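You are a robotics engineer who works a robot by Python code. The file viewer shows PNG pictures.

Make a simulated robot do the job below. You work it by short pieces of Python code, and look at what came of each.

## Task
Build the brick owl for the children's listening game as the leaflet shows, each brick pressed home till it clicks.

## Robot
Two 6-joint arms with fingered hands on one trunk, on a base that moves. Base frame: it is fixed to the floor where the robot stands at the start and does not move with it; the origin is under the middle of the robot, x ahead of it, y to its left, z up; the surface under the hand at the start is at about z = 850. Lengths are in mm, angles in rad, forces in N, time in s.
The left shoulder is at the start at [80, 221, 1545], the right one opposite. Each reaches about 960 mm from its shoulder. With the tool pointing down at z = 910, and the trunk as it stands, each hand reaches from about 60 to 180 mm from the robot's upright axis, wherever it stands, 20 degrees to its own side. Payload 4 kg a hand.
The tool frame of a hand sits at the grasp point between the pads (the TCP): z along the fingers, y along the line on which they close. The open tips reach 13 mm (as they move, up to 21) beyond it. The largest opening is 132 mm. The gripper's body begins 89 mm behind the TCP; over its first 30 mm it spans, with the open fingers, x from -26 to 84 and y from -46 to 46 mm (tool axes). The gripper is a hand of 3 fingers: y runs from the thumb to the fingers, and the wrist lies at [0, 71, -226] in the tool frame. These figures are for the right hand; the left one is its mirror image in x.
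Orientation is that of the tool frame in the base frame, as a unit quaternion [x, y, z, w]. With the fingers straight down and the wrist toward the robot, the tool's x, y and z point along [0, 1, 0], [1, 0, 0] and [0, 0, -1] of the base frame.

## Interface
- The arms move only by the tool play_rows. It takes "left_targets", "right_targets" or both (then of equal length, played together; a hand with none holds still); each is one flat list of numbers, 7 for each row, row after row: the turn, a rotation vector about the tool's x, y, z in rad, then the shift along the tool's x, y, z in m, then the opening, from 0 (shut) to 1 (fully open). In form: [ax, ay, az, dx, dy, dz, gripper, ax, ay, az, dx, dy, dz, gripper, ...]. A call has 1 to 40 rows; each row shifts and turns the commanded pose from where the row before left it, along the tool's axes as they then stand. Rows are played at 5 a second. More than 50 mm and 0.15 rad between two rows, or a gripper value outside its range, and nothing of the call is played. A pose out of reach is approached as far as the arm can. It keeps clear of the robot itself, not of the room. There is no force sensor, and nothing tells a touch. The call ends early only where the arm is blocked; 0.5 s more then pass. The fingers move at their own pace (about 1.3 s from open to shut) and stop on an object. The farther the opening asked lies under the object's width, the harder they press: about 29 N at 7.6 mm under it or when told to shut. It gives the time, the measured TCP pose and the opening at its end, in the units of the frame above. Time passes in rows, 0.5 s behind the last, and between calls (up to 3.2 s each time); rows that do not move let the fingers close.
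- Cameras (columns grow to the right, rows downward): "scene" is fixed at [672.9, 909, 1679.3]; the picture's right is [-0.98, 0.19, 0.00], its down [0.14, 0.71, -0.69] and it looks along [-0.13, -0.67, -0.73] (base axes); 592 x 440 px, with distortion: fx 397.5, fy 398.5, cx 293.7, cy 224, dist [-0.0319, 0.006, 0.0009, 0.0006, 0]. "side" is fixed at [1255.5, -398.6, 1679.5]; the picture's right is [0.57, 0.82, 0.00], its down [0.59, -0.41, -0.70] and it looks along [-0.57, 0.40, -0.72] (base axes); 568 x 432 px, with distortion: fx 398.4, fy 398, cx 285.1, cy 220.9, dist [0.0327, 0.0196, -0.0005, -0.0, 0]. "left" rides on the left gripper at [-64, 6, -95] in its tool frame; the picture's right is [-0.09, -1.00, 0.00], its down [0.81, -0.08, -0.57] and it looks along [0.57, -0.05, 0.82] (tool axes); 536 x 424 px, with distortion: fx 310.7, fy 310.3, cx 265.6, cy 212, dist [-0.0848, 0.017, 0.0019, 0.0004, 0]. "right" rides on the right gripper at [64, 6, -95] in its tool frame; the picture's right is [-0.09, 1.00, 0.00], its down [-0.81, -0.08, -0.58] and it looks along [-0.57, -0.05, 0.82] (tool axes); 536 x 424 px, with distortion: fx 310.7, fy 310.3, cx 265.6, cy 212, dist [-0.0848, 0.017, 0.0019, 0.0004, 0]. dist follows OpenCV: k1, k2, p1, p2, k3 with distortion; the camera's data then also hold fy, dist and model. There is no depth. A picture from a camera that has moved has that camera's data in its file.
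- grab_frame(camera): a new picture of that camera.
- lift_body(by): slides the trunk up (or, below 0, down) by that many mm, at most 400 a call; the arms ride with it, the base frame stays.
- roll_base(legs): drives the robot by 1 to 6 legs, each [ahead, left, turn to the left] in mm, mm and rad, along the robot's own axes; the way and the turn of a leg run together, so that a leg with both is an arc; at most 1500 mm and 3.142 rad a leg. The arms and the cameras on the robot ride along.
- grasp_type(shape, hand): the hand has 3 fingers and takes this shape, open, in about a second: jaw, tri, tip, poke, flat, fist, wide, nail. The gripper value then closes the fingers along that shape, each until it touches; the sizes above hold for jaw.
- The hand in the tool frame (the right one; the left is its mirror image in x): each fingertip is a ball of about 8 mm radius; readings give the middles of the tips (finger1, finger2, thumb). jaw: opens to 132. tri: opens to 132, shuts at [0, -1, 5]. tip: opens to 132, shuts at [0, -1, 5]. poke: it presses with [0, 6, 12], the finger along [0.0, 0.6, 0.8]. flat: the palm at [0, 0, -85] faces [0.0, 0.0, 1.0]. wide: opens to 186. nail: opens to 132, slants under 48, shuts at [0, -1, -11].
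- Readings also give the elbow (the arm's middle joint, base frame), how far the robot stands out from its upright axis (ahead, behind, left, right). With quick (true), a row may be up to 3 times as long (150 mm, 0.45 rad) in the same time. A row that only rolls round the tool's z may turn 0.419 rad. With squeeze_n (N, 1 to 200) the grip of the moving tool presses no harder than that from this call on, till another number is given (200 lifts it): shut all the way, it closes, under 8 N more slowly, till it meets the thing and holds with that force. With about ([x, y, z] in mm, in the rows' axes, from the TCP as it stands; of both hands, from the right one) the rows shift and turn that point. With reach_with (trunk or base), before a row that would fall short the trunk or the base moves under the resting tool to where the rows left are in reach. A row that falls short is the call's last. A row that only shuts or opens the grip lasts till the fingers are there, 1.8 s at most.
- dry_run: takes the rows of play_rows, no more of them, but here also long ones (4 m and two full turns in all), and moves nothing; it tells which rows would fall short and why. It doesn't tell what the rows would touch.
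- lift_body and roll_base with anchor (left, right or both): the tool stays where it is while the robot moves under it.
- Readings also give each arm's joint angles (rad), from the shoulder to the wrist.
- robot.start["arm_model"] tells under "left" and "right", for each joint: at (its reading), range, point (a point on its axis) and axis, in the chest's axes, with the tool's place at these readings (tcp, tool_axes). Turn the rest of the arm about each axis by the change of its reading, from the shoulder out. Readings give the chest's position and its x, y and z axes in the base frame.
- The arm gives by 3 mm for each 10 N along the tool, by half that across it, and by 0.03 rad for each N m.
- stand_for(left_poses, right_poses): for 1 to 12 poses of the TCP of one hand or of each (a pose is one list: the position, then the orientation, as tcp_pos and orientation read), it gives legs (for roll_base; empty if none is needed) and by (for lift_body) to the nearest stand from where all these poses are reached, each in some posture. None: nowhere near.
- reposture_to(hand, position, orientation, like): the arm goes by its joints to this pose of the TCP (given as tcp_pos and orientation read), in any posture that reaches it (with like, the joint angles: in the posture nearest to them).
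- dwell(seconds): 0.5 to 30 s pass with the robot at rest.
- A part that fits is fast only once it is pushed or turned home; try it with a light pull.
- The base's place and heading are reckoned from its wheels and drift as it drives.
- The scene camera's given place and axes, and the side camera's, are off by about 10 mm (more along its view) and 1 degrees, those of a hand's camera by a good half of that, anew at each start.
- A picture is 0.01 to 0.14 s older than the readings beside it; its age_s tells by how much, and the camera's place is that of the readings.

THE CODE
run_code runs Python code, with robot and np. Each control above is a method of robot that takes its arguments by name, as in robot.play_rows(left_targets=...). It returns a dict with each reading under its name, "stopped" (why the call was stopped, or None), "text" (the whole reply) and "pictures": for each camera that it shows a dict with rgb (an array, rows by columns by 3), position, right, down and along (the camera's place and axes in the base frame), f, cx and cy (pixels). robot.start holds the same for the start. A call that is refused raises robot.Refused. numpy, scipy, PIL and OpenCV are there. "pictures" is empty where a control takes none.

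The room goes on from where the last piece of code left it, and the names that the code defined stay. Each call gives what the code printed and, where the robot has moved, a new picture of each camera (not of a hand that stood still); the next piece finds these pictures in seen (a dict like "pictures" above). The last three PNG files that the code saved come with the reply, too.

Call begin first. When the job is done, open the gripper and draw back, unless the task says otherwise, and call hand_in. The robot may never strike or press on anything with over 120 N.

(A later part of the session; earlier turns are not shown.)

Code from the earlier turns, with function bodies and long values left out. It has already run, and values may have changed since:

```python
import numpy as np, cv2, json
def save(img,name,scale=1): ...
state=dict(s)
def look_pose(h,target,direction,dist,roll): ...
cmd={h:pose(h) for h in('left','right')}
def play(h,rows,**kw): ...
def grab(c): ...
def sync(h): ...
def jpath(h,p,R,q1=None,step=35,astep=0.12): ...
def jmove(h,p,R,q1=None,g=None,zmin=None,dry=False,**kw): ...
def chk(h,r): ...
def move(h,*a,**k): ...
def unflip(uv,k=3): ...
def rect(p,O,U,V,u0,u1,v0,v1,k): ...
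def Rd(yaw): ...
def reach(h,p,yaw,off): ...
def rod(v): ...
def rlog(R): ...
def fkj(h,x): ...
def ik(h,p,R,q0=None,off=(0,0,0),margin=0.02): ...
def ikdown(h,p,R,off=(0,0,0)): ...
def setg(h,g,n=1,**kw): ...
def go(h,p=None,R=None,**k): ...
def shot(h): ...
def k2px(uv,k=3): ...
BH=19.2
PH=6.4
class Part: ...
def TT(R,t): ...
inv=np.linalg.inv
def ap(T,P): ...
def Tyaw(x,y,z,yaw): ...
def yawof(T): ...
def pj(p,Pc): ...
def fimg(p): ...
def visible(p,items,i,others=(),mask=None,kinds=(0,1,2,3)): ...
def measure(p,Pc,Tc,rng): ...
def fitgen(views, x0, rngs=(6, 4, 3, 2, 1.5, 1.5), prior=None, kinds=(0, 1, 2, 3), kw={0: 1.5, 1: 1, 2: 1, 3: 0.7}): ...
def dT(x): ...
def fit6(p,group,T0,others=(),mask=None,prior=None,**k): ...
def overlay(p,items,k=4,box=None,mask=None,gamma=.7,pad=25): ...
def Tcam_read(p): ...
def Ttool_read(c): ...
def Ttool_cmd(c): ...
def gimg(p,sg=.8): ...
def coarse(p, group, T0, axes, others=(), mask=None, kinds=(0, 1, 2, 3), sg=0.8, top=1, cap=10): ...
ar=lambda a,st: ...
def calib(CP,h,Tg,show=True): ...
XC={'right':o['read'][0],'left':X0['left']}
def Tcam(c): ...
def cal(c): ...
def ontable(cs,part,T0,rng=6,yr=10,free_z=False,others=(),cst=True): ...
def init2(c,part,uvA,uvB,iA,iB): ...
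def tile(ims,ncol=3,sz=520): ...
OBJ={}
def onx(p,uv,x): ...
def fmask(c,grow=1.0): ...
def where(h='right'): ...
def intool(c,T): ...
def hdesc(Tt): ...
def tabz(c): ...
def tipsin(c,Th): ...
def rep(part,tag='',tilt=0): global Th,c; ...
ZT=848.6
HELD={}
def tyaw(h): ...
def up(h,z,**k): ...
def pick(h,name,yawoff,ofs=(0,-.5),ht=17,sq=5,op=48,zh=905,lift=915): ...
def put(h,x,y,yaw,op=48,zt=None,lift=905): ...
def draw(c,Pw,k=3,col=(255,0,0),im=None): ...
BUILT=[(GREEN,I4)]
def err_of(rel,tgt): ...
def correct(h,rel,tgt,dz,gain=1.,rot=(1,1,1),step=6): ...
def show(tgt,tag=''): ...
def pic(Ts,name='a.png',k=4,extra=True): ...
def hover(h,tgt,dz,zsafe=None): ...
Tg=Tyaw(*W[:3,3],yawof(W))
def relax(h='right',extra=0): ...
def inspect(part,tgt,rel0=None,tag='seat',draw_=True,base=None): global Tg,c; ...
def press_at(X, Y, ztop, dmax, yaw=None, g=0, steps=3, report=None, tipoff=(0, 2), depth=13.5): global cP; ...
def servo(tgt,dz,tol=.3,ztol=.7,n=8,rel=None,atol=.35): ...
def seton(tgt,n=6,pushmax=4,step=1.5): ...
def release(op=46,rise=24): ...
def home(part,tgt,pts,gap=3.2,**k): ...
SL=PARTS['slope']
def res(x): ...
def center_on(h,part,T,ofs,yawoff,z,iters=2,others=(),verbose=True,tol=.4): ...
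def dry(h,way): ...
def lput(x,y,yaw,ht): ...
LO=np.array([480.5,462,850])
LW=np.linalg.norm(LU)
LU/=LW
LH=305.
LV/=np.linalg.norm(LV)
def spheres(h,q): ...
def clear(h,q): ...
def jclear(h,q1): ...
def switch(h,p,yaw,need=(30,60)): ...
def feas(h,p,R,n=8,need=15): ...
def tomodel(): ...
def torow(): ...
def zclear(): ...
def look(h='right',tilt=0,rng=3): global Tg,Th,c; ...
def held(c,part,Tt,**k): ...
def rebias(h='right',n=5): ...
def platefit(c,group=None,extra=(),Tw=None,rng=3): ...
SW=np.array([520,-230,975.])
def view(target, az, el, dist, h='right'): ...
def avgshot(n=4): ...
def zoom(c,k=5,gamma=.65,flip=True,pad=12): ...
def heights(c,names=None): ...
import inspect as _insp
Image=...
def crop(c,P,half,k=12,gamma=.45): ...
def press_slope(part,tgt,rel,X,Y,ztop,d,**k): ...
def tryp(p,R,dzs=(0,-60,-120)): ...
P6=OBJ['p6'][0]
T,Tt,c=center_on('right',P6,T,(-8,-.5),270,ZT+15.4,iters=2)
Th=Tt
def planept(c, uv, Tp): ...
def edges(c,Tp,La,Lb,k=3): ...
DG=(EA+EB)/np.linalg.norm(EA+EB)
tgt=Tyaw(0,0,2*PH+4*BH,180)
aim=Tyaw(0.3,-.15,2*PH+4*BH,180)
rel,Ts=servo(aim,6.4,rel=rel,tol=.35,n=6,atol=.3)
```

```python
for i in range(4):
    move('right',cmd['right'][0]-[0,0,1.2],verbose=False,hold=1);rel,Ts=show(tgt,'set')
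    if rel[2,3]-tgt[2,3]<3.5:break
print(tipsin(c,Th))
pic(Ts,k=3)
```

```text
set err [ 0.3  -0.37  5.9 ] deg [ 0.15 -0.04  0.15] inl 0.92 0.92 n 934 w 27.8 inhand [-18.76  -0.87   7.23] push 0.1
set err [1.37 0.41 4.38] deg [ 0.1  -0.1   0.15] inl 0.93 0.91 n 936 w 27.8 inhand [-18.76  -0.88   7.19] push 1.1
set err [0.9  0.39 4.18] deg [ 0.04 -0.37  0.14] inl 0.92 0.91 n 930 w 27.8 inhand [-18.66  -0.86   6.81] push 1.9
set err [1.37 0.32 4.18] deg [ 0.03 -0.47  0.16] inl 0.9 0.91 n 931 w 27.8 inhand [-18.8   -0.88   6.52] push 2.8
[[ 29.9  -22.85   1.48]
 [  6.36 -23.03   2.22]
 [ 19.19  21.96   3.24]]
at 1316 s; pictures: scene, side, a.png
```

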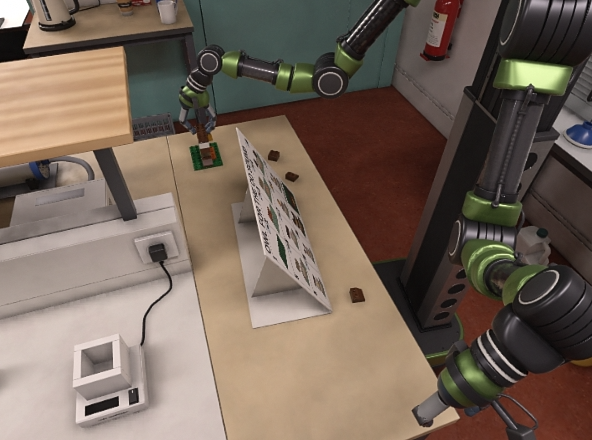

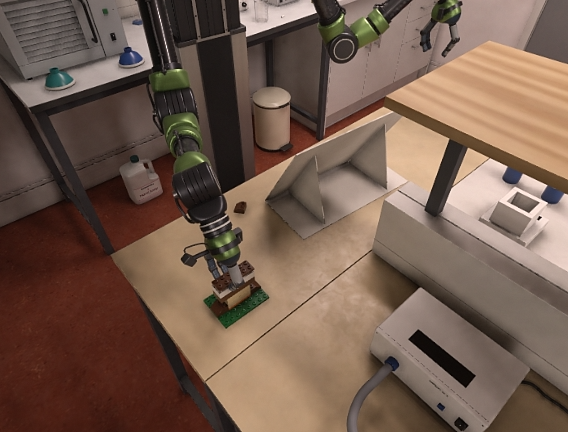

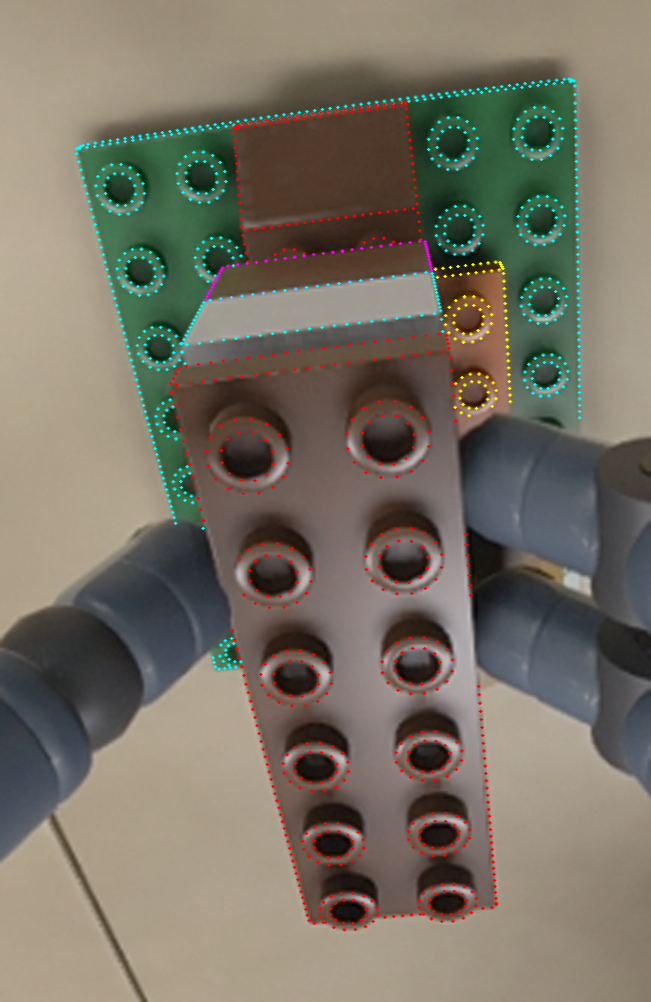

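```python
G=Tg[:3,:3]
move('right',cmd['right'][0]+G@np.array([-1.1,-.5,.8]),verbose=False,hold=1);rel,Ts=show(tgt,'nudge')
for i in range(4):
    e,w=err_of(rel,aim)
    if e[2]<3.6:break
    d=-e*.9;d[2]=-.5 if np.abs(e[:2]).max()<.5 else 0
    move('right',cmd['right'][0]+G@d,verbose=False,hold=1);rel,Ts=show(tgt,'nudge')
print(tipsin(c,Th))
pic(Ts,k=3)
```

```text
nudge err [ 0.05 -0.09  3.68] deg [-0.14 -0.53  0.  ] inl 0.9 0.91 n 926 w 27.8 inhand [-18.96  -0.85   6.68] push 1.8
nudge err [-0.   -0.08  3.76] deg [-0.1  -0.52 -0.01] inl 0.92 0.9 n 928 w 27.8 inhand [-18.88  -0.88   6.63] push 1.1
nudge err [ 0.01 -0.07  3.63] deg [-0.36 -0.58 -0.02] inl 0.9 0.91 n 926 w 27.8 inhand [-18.88  -0.95   6.38] push 1.3
nudge err [ 0.1  -0.07  3.53] deg [-0.42 -0.72  0.03] inl 0.89 0.91 n 927 w 27.8 inhand [-18.75  -0.91   6.29] push 1.6
[[ 30.77 -22.59   3.4 ]
 [  6.28 -23.06   2.19]
 [ 19.14  21.93   2.95]]
at 1319 s; pictures: scene, side, a.png
```

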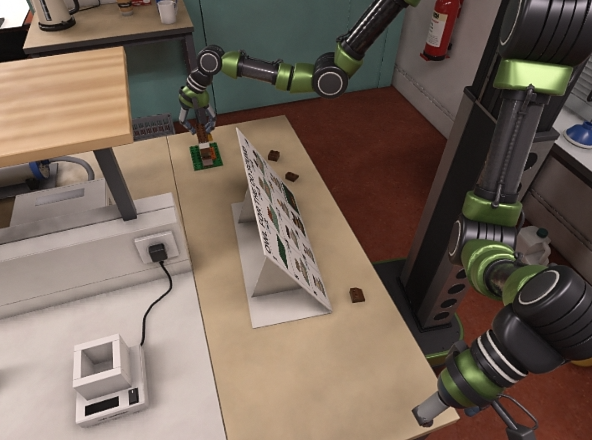

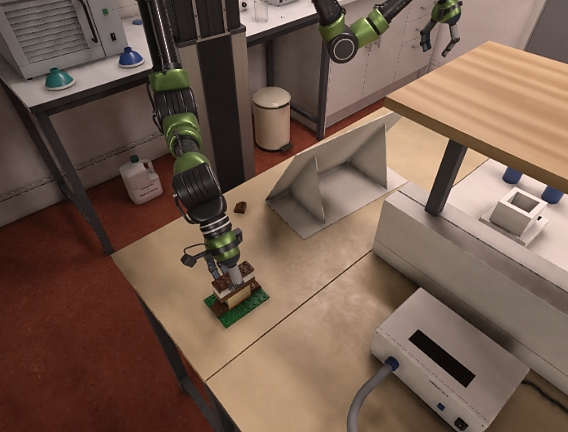

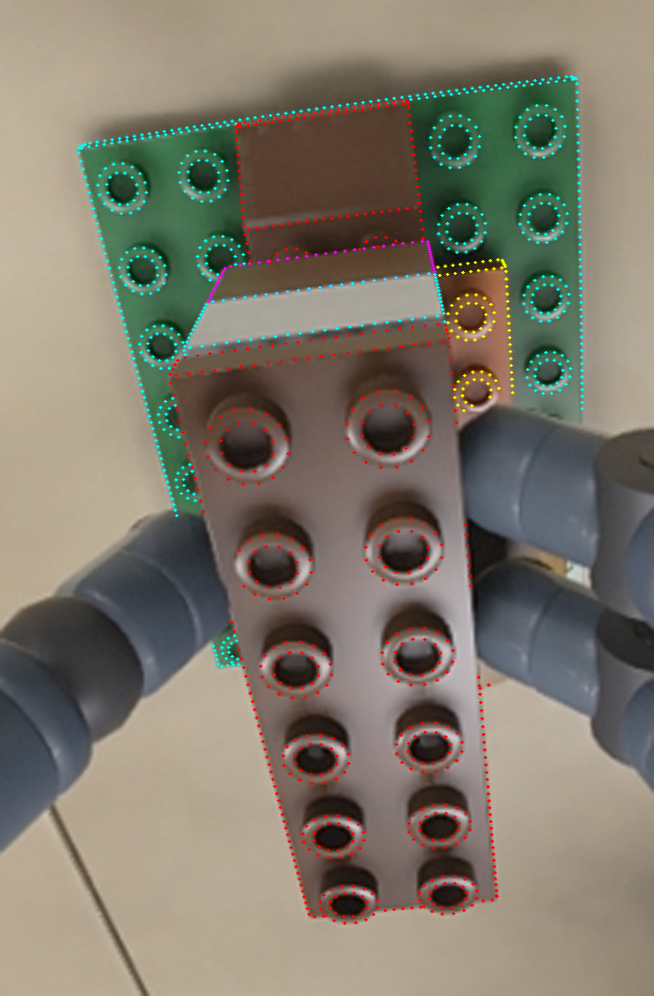

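```python
release(op=50,rise=28)
setg('right',100/132)
rel=inspect(P6,tgt,rel0=TT(np.eye(3),[0,0,3.4])@tgt)
```

```text
seat err [-0.13 -0.    3.69] deg [-0.13 -0.57  0.08] corner gaps [4.13 3.18 4.21 3.25] inl 0.9 0.9 base z 849.3
at 1323 s; pictures: scene, right, side, a.png
```

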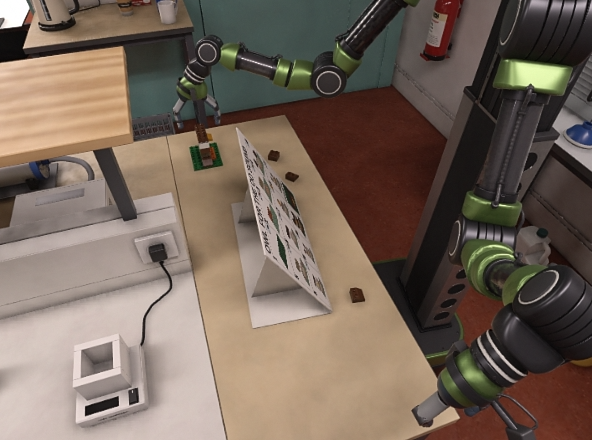

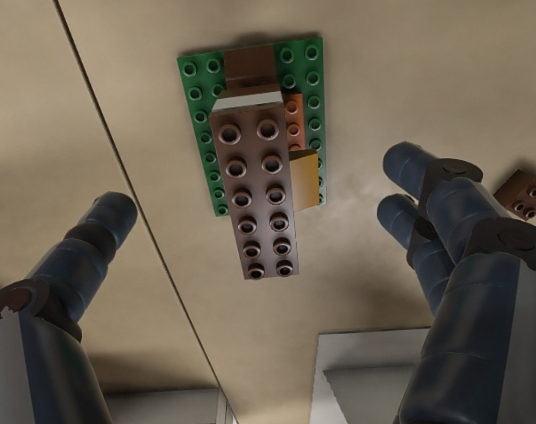

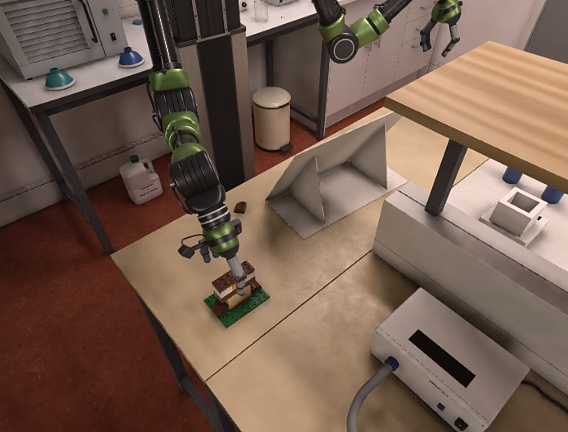

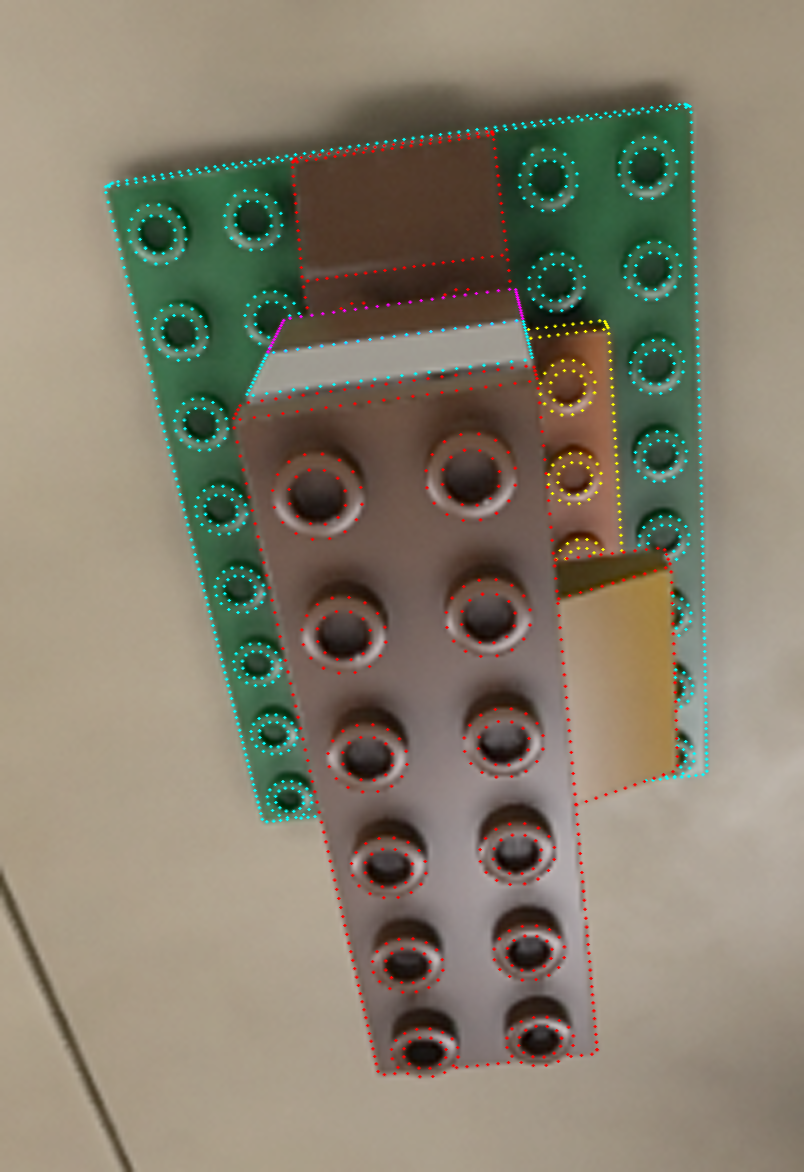

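```python
rebias()
rel=home(P6,tgt,[(1,1,21)],gap=3.5)
```

```text
bias [ 0.4  -1.02 -0.44]
   push 5.7 tcp z 966.8 [[11.9, 3.4, 4.0], [-12.2, 4.0, 5.5], [0.3, -2.4, 1.5]]
   push 8.2 tcp z 964.3 [[11.9, 3.4, 4.0], [-12.2, 4.0, 5.5], [0.2, -1.1, 1.4]]
   push 11.4 tcp z 962.5 [[11.9, 3.4, 4.0], [-12.2, 4.0, 5.5], [0.2, -1.1, 1.4]]
   push 16.1 tcp z 962.2 [[11.9, 3.4, 4.0], [-12.1, 4.1, 4.3], [0.2, -1.1, 1.4]]
   push 20.8 tcp z 962.0 [[11.7, 5.8, 4.3], [-12.7, 5.5, 5.1], [-0.6, -0.1, -0.4]]
seat err [-0.21  0.09  0.28] deg [ 0.05 -0.2   0.05] corner gaps [0.47 0.13 0.44 0.1 ] inl 0.9 0.94 base z 848.4
at 1344 s; pictures: scene, right, side, a.png
```

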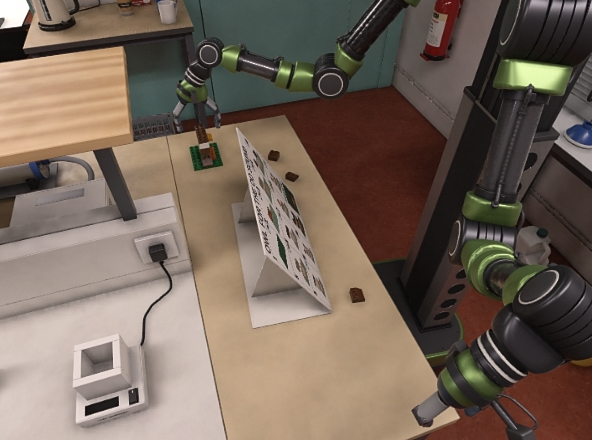

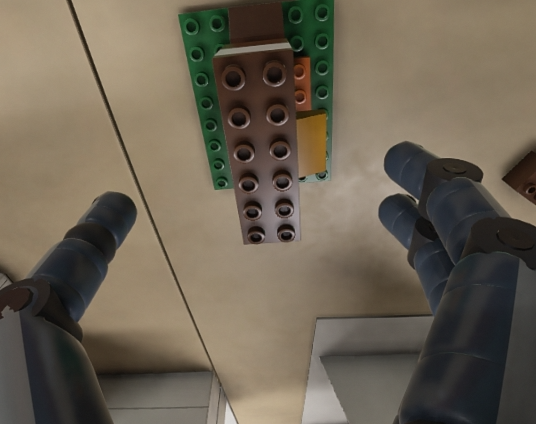

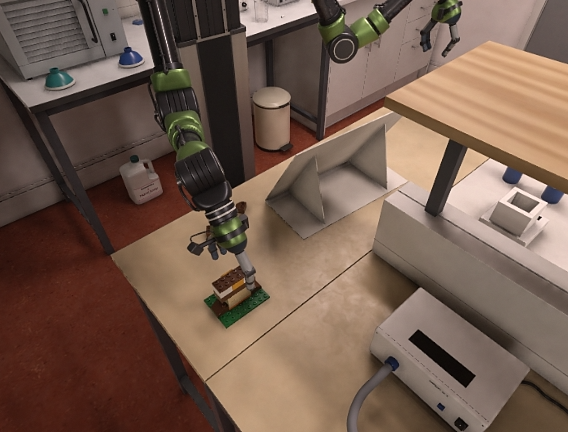

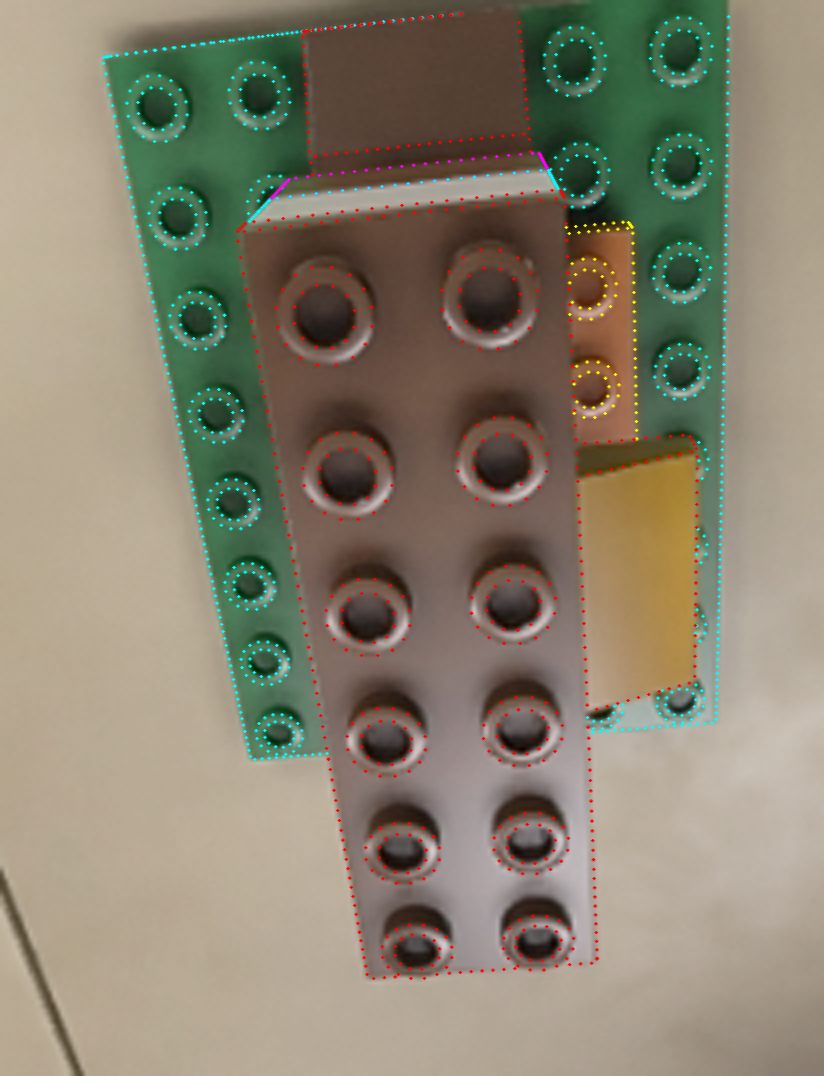

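```python
rel=home(P6,tgt,[(24,2,16),(-24,2,16)],gap=0.3)
```

```text
push 3.7 tcp z 961.6 [[12.1, 3.6, 3.5], [-11.6, 3.6, 3.5], [0.2, -2.3, 1.5]]
   push 8.8 tcp z 961.7 [[12.1, 3.6, 3.5], [-12.0, 3.2, 3.8], [-0.3, -0.9, 1.5]]
   push 11.8 tcp z 959.7 [[12.1, 3.6, 3.5], [-11.7, 2.5, 3.4], [-0.3, -0.9, 1.0]]
   push 15.8 tcp z 959.5 [[12.1, 3.6, 3.5], [-11.7, 2.5, 3.4], [0.0, 0.3, 1.1]]
seat err [-0.29 -0.21  0.22] deg [-0.1  -0.3   0.08] corner gaps [ 0.45 -0.06  0.51 -0.  ] inl 0.91 0.94 base z 849.0
   push 4.5 tcp z 962.3 [[11.7, 4.3, 3.6], [-12.4, 4.8, 4.0], [0.7, -1.7, 2.6]]
   push 8.2 tcp z 961.0 [[12.4, 3.1, 4.1], [-12.4, 4.8, 4.0], [-0.1, -1.4, 2.3]]
   push 12.7 tcp z 960.5 [[12.4, 3.1, 4.1], [-12.2, 3.4, 2.4], [-0.1, -1.4, 2.3]]
   push 15.5 tcp z 960.0 [[12.4, 3.1, 4.1], [-12.2, 3.4, 2.4], [-0.2, -0.4, 1.3]]
seat err [-0.17  0.03  0.22] deg [ 0.29 -0.39  0.12] corner gaps [ 0.63 -0.02  0.47 -0.18] inl 0.92 0.91 base z 848.7
at 1378 s; pictures: scene, right, side, a.png
```

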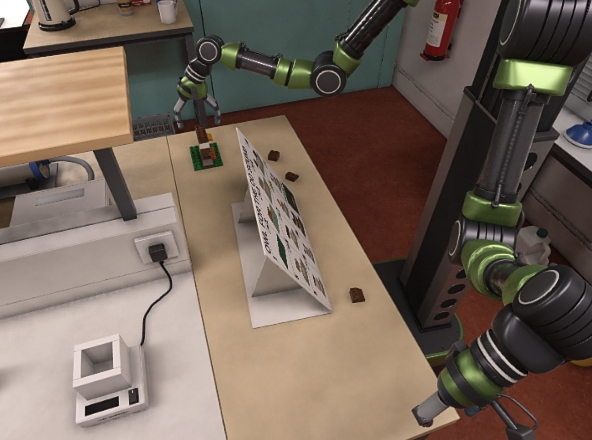

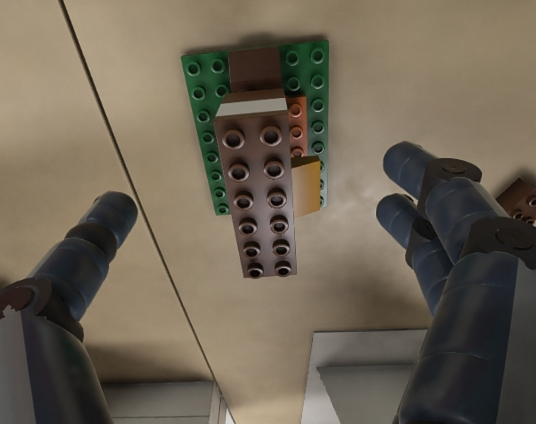

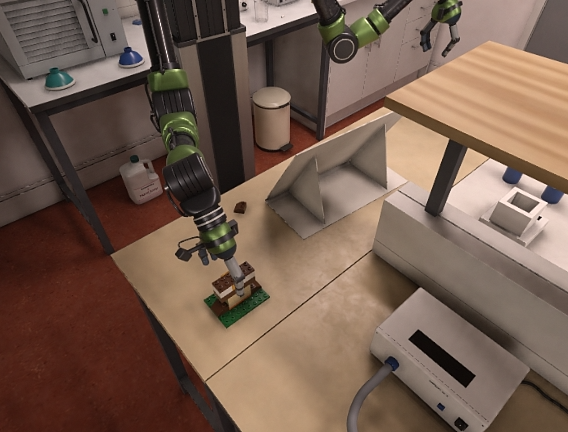

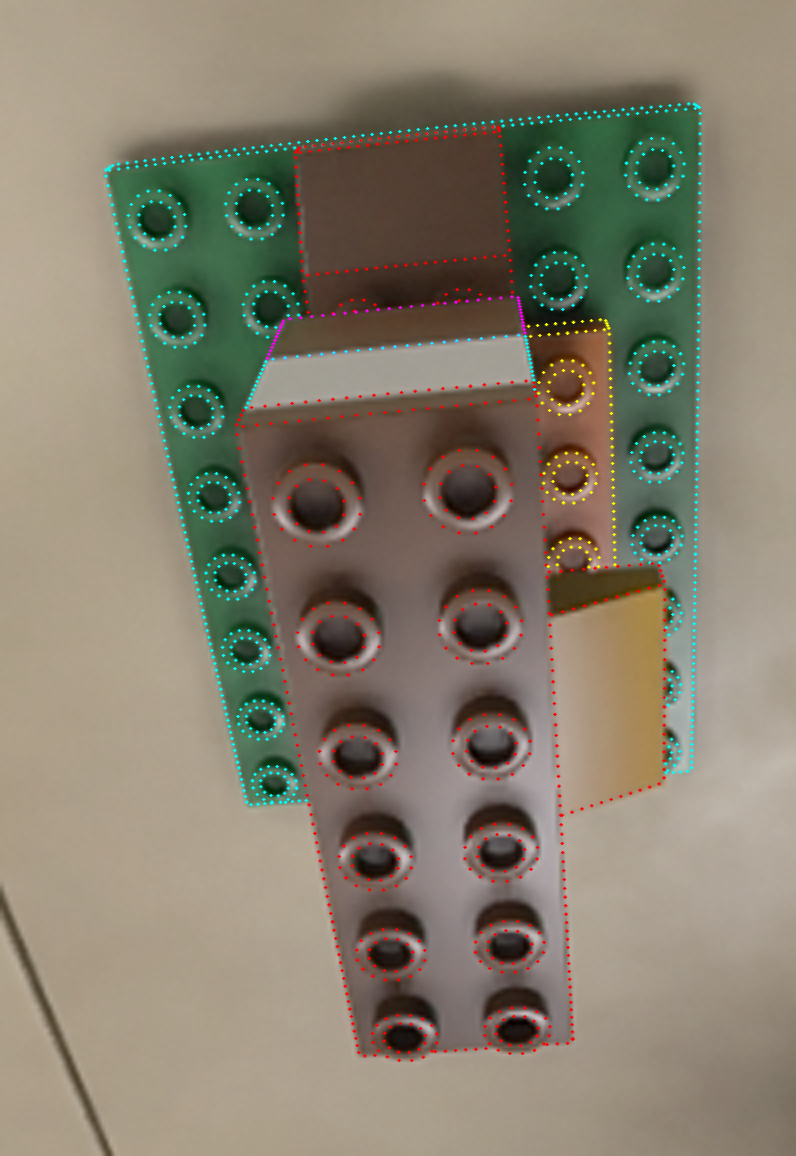

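```python
BUILT.append((P6,tgt))
import glob,os
print([(f,Image.open(f).size) for f in sorted(glob.glob('*.png'))]);print(os.getcwd())
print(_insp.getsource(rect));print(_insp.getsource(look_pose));print(LO,LU,LV,LW,LH)
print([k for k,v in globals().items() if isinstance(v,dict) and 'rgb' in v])
```

```text
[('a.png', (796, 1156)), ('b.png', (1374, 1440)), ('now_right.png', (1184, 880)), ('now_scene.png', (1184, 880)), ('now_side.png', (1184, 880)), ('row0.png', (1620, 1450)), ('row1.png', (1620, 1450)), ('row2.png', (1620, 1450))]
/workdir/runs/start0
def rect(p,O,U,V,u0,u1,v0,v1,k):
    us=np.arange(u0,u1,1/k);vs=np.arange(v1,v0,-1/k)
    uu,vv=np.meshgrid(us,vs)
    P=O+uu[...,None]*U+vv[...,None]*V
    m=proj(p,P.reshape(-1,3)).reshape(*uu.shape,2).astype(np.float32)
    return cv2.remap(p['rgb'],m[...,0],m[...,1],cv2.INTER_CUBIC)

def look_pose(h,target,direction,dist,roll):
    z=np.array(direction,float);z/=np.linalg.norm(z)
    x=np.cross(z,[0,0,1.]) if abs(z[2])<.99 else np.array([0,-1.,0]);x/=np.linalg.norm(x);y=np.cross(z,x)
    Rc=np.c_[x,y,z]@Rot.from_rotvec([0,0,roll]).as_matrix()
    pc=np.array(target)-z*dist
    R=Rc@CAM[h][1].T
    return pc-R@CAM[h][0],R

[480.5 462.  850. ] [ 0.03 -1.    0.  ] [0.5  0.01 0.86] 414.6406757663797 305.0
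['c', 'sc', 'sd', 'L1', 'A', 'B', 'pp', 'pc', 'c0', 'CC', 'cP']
at 1378 s; pictures: none, as the robot has not moved
```

View /workdir/runs/start0/row2.png

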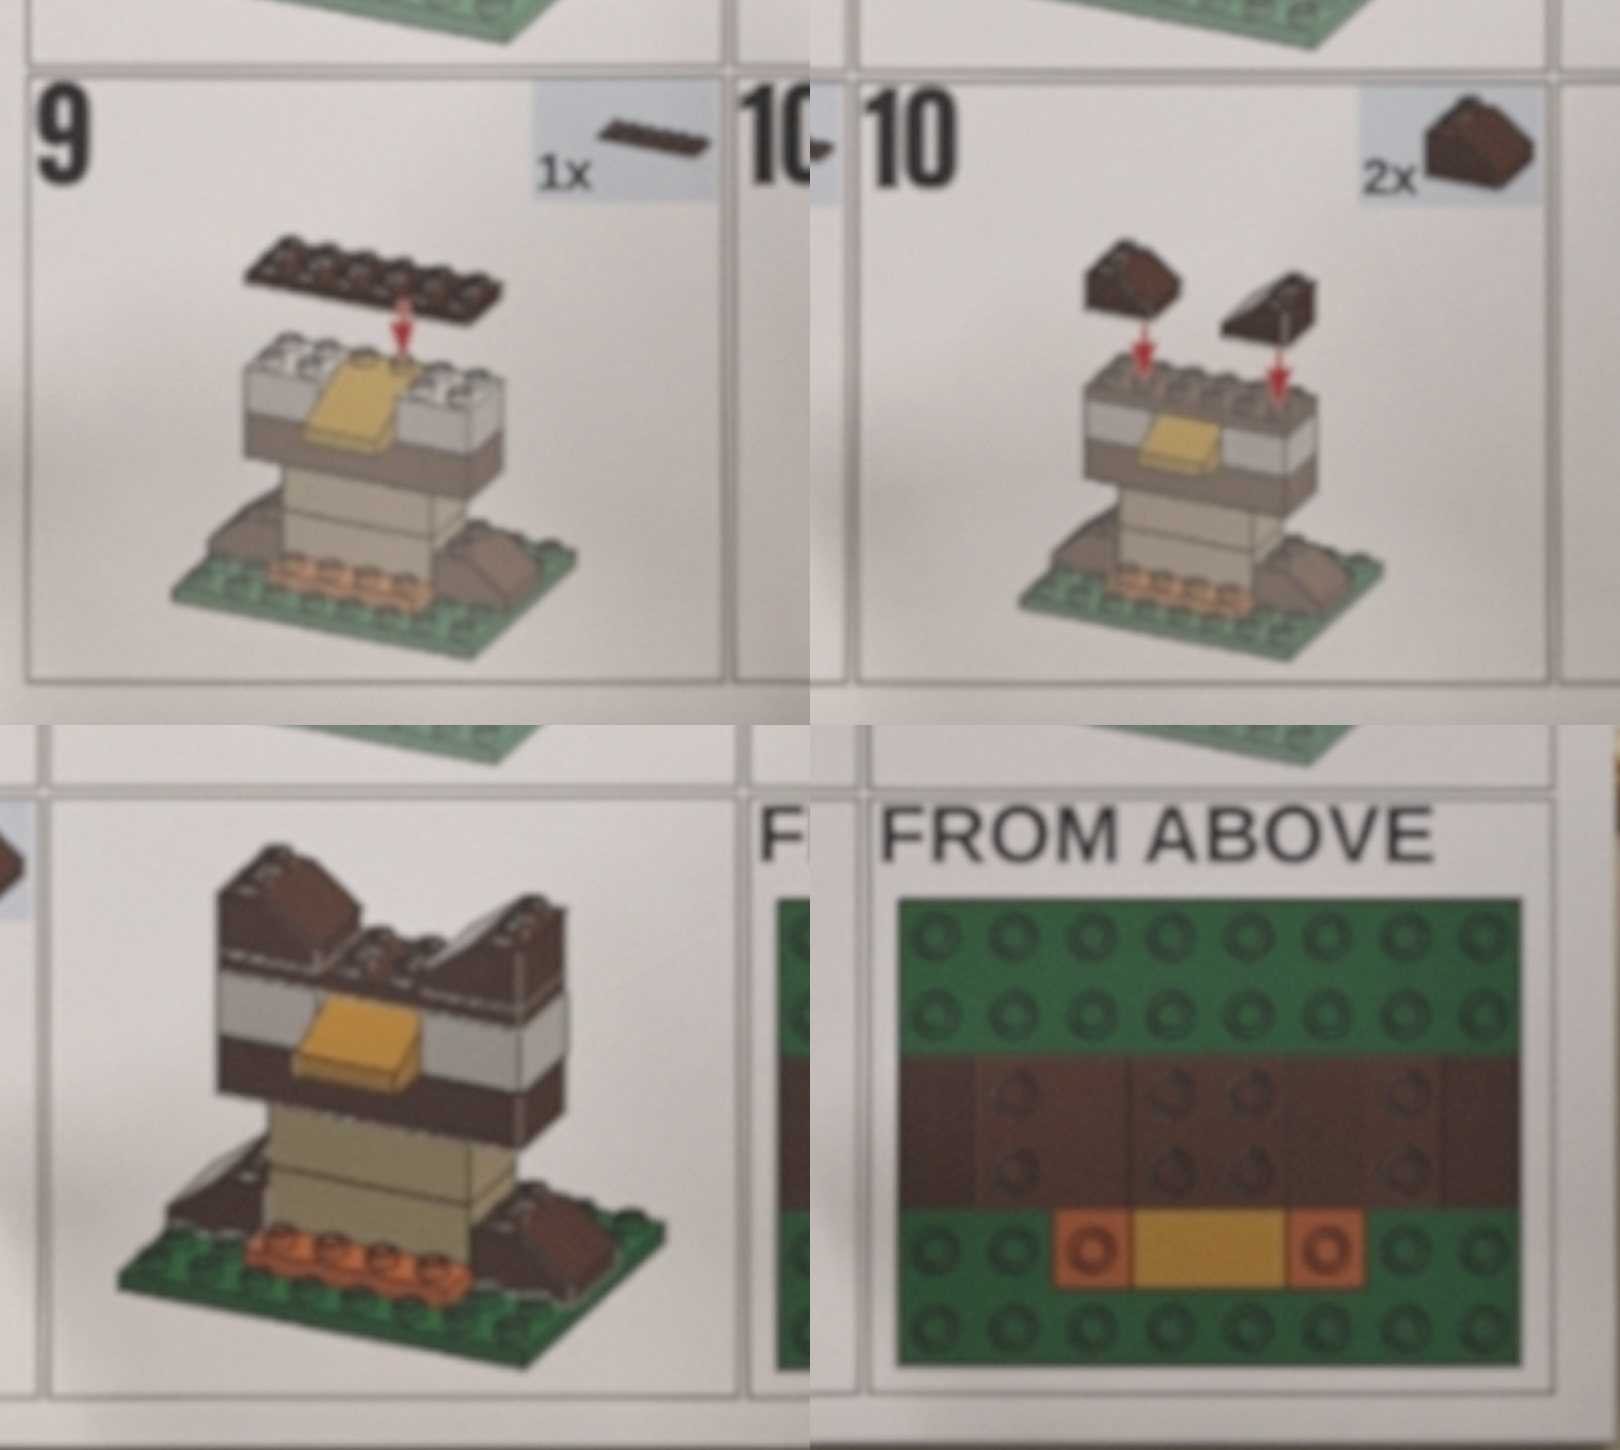

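View /workdir/runs/start0/row1.png

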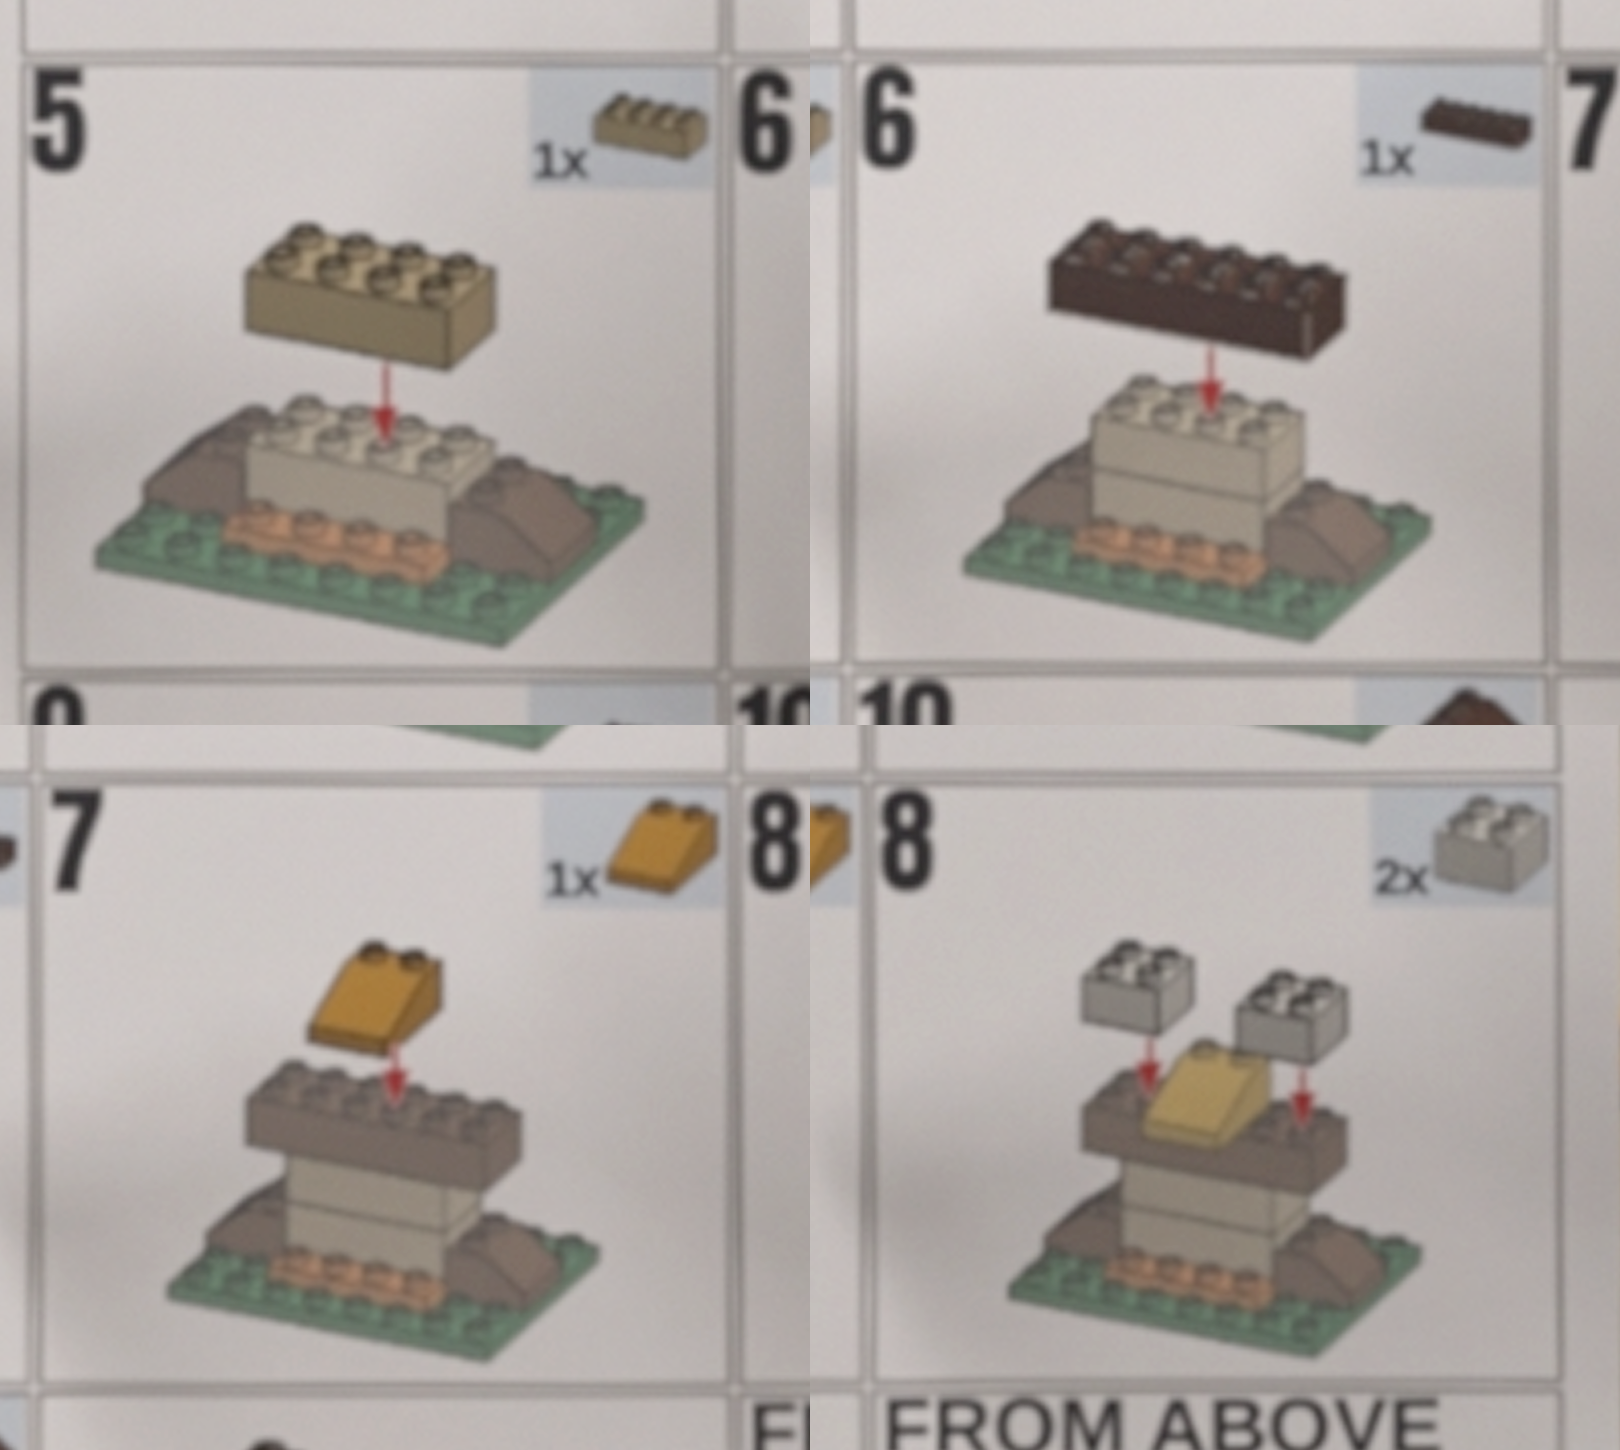

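```python
up('right',995)
go('right',SW,Rd(215),g=48/132,verbose=False,step=25)
switch('right',SW,105)
rebias()
T=OBJ['slB'][1];T[2,3]=ZT
go('right',[T[0,3],T[1,3],930],Rd(yawof(T)+270),step=25,verbose=False);up('right',910,hold=2)
c=shot('right');T,info=ontable([c],SL,T,free_z=True,rng=8,yr=6);print(T[:3,3],yawof(T),info);OBJ['slB'][1]=T
save(overlay(c,[(SL,inv(Tcam(c))@T)],k=5,mask=fmask(c)),'a.png');print(state['right_joint angles'],clear('right',state['right_joint angles']))
```

```text
switch [ 0.28 -0.01  0.    2.02 -0.58 -1.6  -2.25] clear [194.16  99.4 ]
right at [ 518.4 -229.7  973.2] err [-1.6  0.3 -1.8] rot err [0.0003, -0.002, 0.005] t 1391.0
bias [-1.98 -0.16 -1.32]
[481.48 -34.89 847.17] -134.26349705584136 {'n': 195, 'inl': 0.92, 'med': 0.23, 'w': 1.12}
[-0.281, -0.258, 0.0, 2.07, -0.6, -1.449, -2.11] (np.float64(61.232872154789206), np.float64(36.19296102678152))
at 1398 s; pictures: scene, right, side, a.png
```

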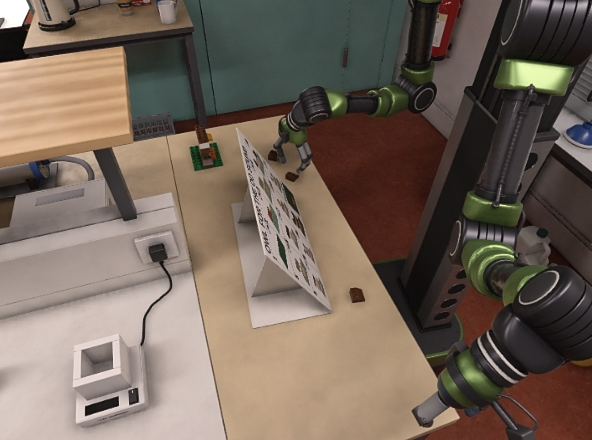

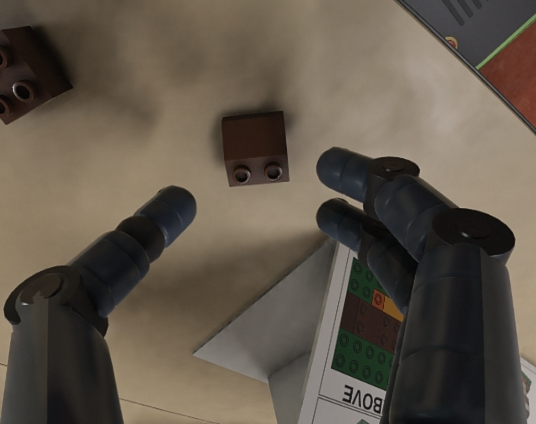

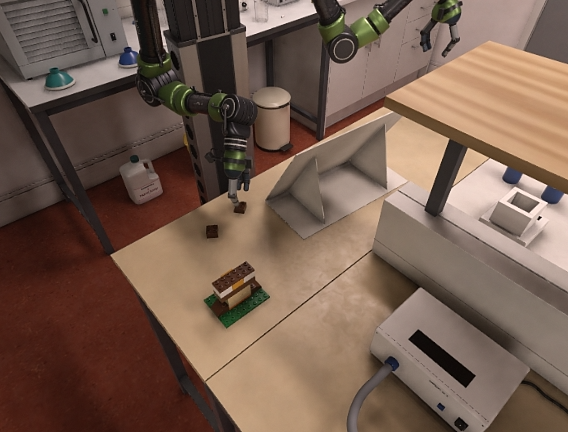

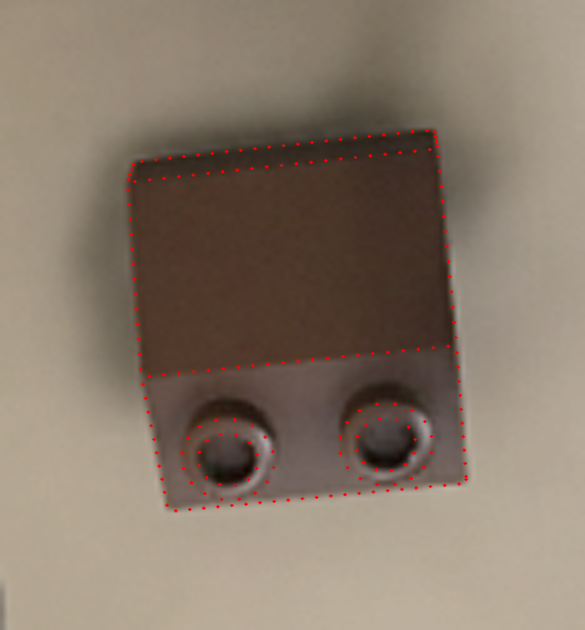

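```python
c,Th=pick('right','slB',270,ofs=(2,-.5),ht=15.3,sq=7,zh=905,lift=925)
print(tipsin(c,Th))
go('right',SW,Rd(110),verbose=False,step=25);rep(SL,'sw0')
switch('right',SW,205)
rebias()
rep(SL,'after switch',tilt=2);HELD['right']=('slB',Th)
ZE=3*PH+4*BH
tgt=Tyaw(32,0,ZE,180)
hover('right',tgt,20,zsafe=995)
rel,Ts=show(tgt);pic(Ts,k=3)
```

```text
before grip pos [ 2.7   0.27 15.51] tilt(x,y) [ 0.02 -0.33] yaw 0.22
held pos [ 2.66 -1.42 16.03] tilt(x,y) [-0.36  2.84] yaw 0.73 {'n': 158, 'inl': 0.82, 'med': 0.29, 'w': 0.95} w 29.6
lifted pos [ 2.92 -0.92 15.88] tilt(x,y) [-0.73  1.01] yaw -0.95 {'n': 158, 'inl': 0.86, 'med': 0.23, 'w': 1.08} w 29.0
[[  9.05 -22.48  11.35]
 [-14.35 -22.68  11.86]
 [ -1.78  22.74  12.61]]
sw0 pos [ 2.72 -1.58 16.09] tilt(x,y) [ 0.21 -0.22] yaw -0.39 0.94 w 28.4 cmd z 975.0 975.4 [[8.9, -23.1, 10.8], [-15.1, -22.6, 11.2], [-1.9, 22.9, 11.4]]
switch [ 0.58 -0.01  0.    2.03  0.58 -1.59  2.26] clear [190.25  98.89]
right at [ 523.9 -230.9  976.8] err [ 3.9 -0.9  1.8] rot err [0.0028, 0.0006, 0.0012] t 1418.2
bias [ 1.8  -0.32 -0.16]
after switch pos [ 2.78 -1.48 16.62] tilt(x,y) [-1.32  0.49] yaw -0.49 0.9 w 28.2 cmd z 976.8 976.4 [[9.1, -22.9, 11.4], [-14.5, -21.3, 12.5], [-2.3, 21.3, 12.7]]
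 err [ 0.33 -0.1  21.4 ] deg [-1.18  0.85 -0.31] inl 0.9 0.94 n 865 w 28.2 inhand [ 2.94 -1.62 16.29] push 0.2
at 1426 s; pictures: scene, right, side, a.png
```

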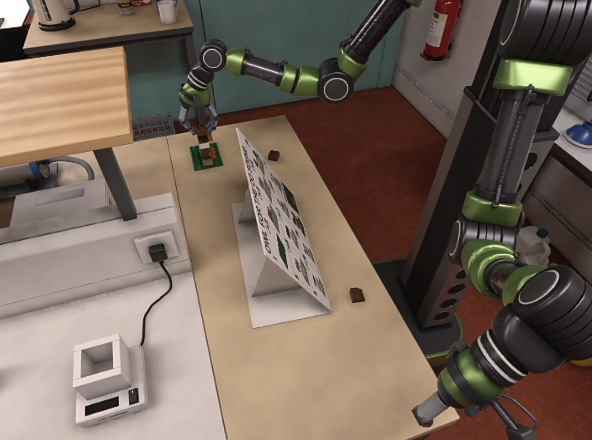

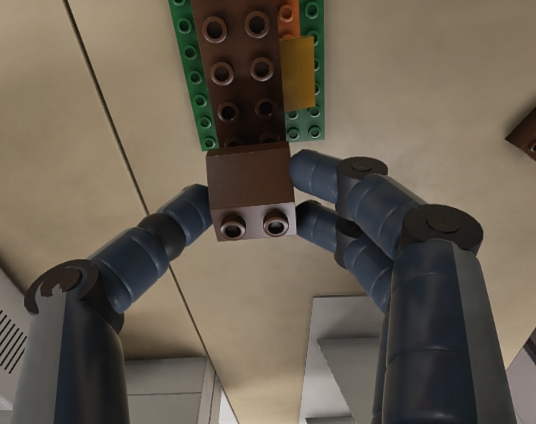

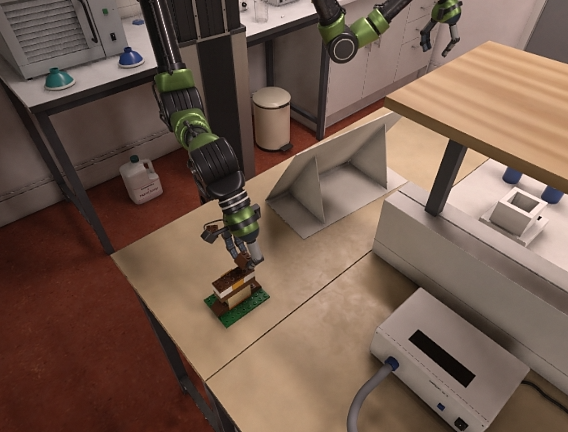

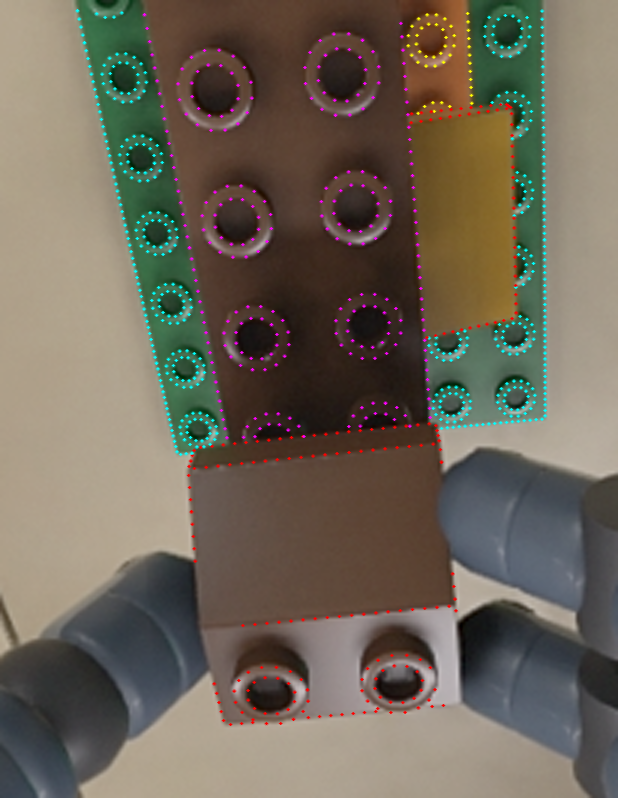

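```python
aim=Tyaw(32.2,-.15,ZE,180)
correct('right',rel,aim,12,rot=(.8,.6,1));rel,Ts=show(tgt)
rel,Ts=servo(aim,6.4,rel=rel,tol=.35,n=6)
def settle(tgt,aim,n=8,zc=3.5):
    G=Tg[:3,:3];rel,Ts=show(tgt,'st');p0=c['tcp'][2]-cmd['right'][0][2];h0=Th[2,3]
    for i in range(n):
        e,w=err_of(rel,aim)
        if e[2]<zc and np.abs(e[:2]).max()<.8:break
        d=-e*.8 if np.abs(e[:2]).max()>.45 else np.zeros(3)
        d[2]=-1.2 if (np.abs(e[:2]).max()<.7 or e[2]>5.5) else 0
        move('right',cmd['right'][0]+G@d,verbose=False,hold=1);rel,Ts=show(tgt,'st')
        if h0-Th[2,3]>1.2:break
    return rel,Ts
rel,Ts=settle(tgt,aim)
pic(Ts,k=3)
```

```text
err [-0.46 -0.74 10.66] deg [-0.99  0.26 -0.4 ] inl 0.87 0.92 n 806 w 28.2 inhand [ 2.93 -1.68 16.29] push -0.1
servo err [0.04 0.1  6.28] deg [-1.11  0.66  0.08] inl 0.9 0.94 n 788 w 28.2 inhand [ 3.06 -1.75 16.24] push -0.3
st err [ 0.25 -0.08  6.25] deg [-1.22  0.69 -0.  ] inl 0.87 0.94 n 786 w 28.2 inhand [ 3.04 -1.78 16.28] push -0.3
st err [0.13 0.05 5.96] deg [-1.13  0.59  0.07] inl 0.9 0.94 n 786 w 28.2 inhand [ 2.99 -1.75 16.32] push 0.7
st err [0.43 1.26 5.58] deg [-0.38  0.02  0.45] inl 0.87 0.94 n 790 w 28.2 inhand [ 2.91 -1.53 16.21] push 0.5
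st err [0.02 0.29 3.43] deg [-0.54  0.21  0.33] inl 0.87 0.94 n 778 w 28.2 inhand [ 2.95 -1.57 16.11] push -0.2
at 1429 s; pictures: scene, right, side, a.png
```

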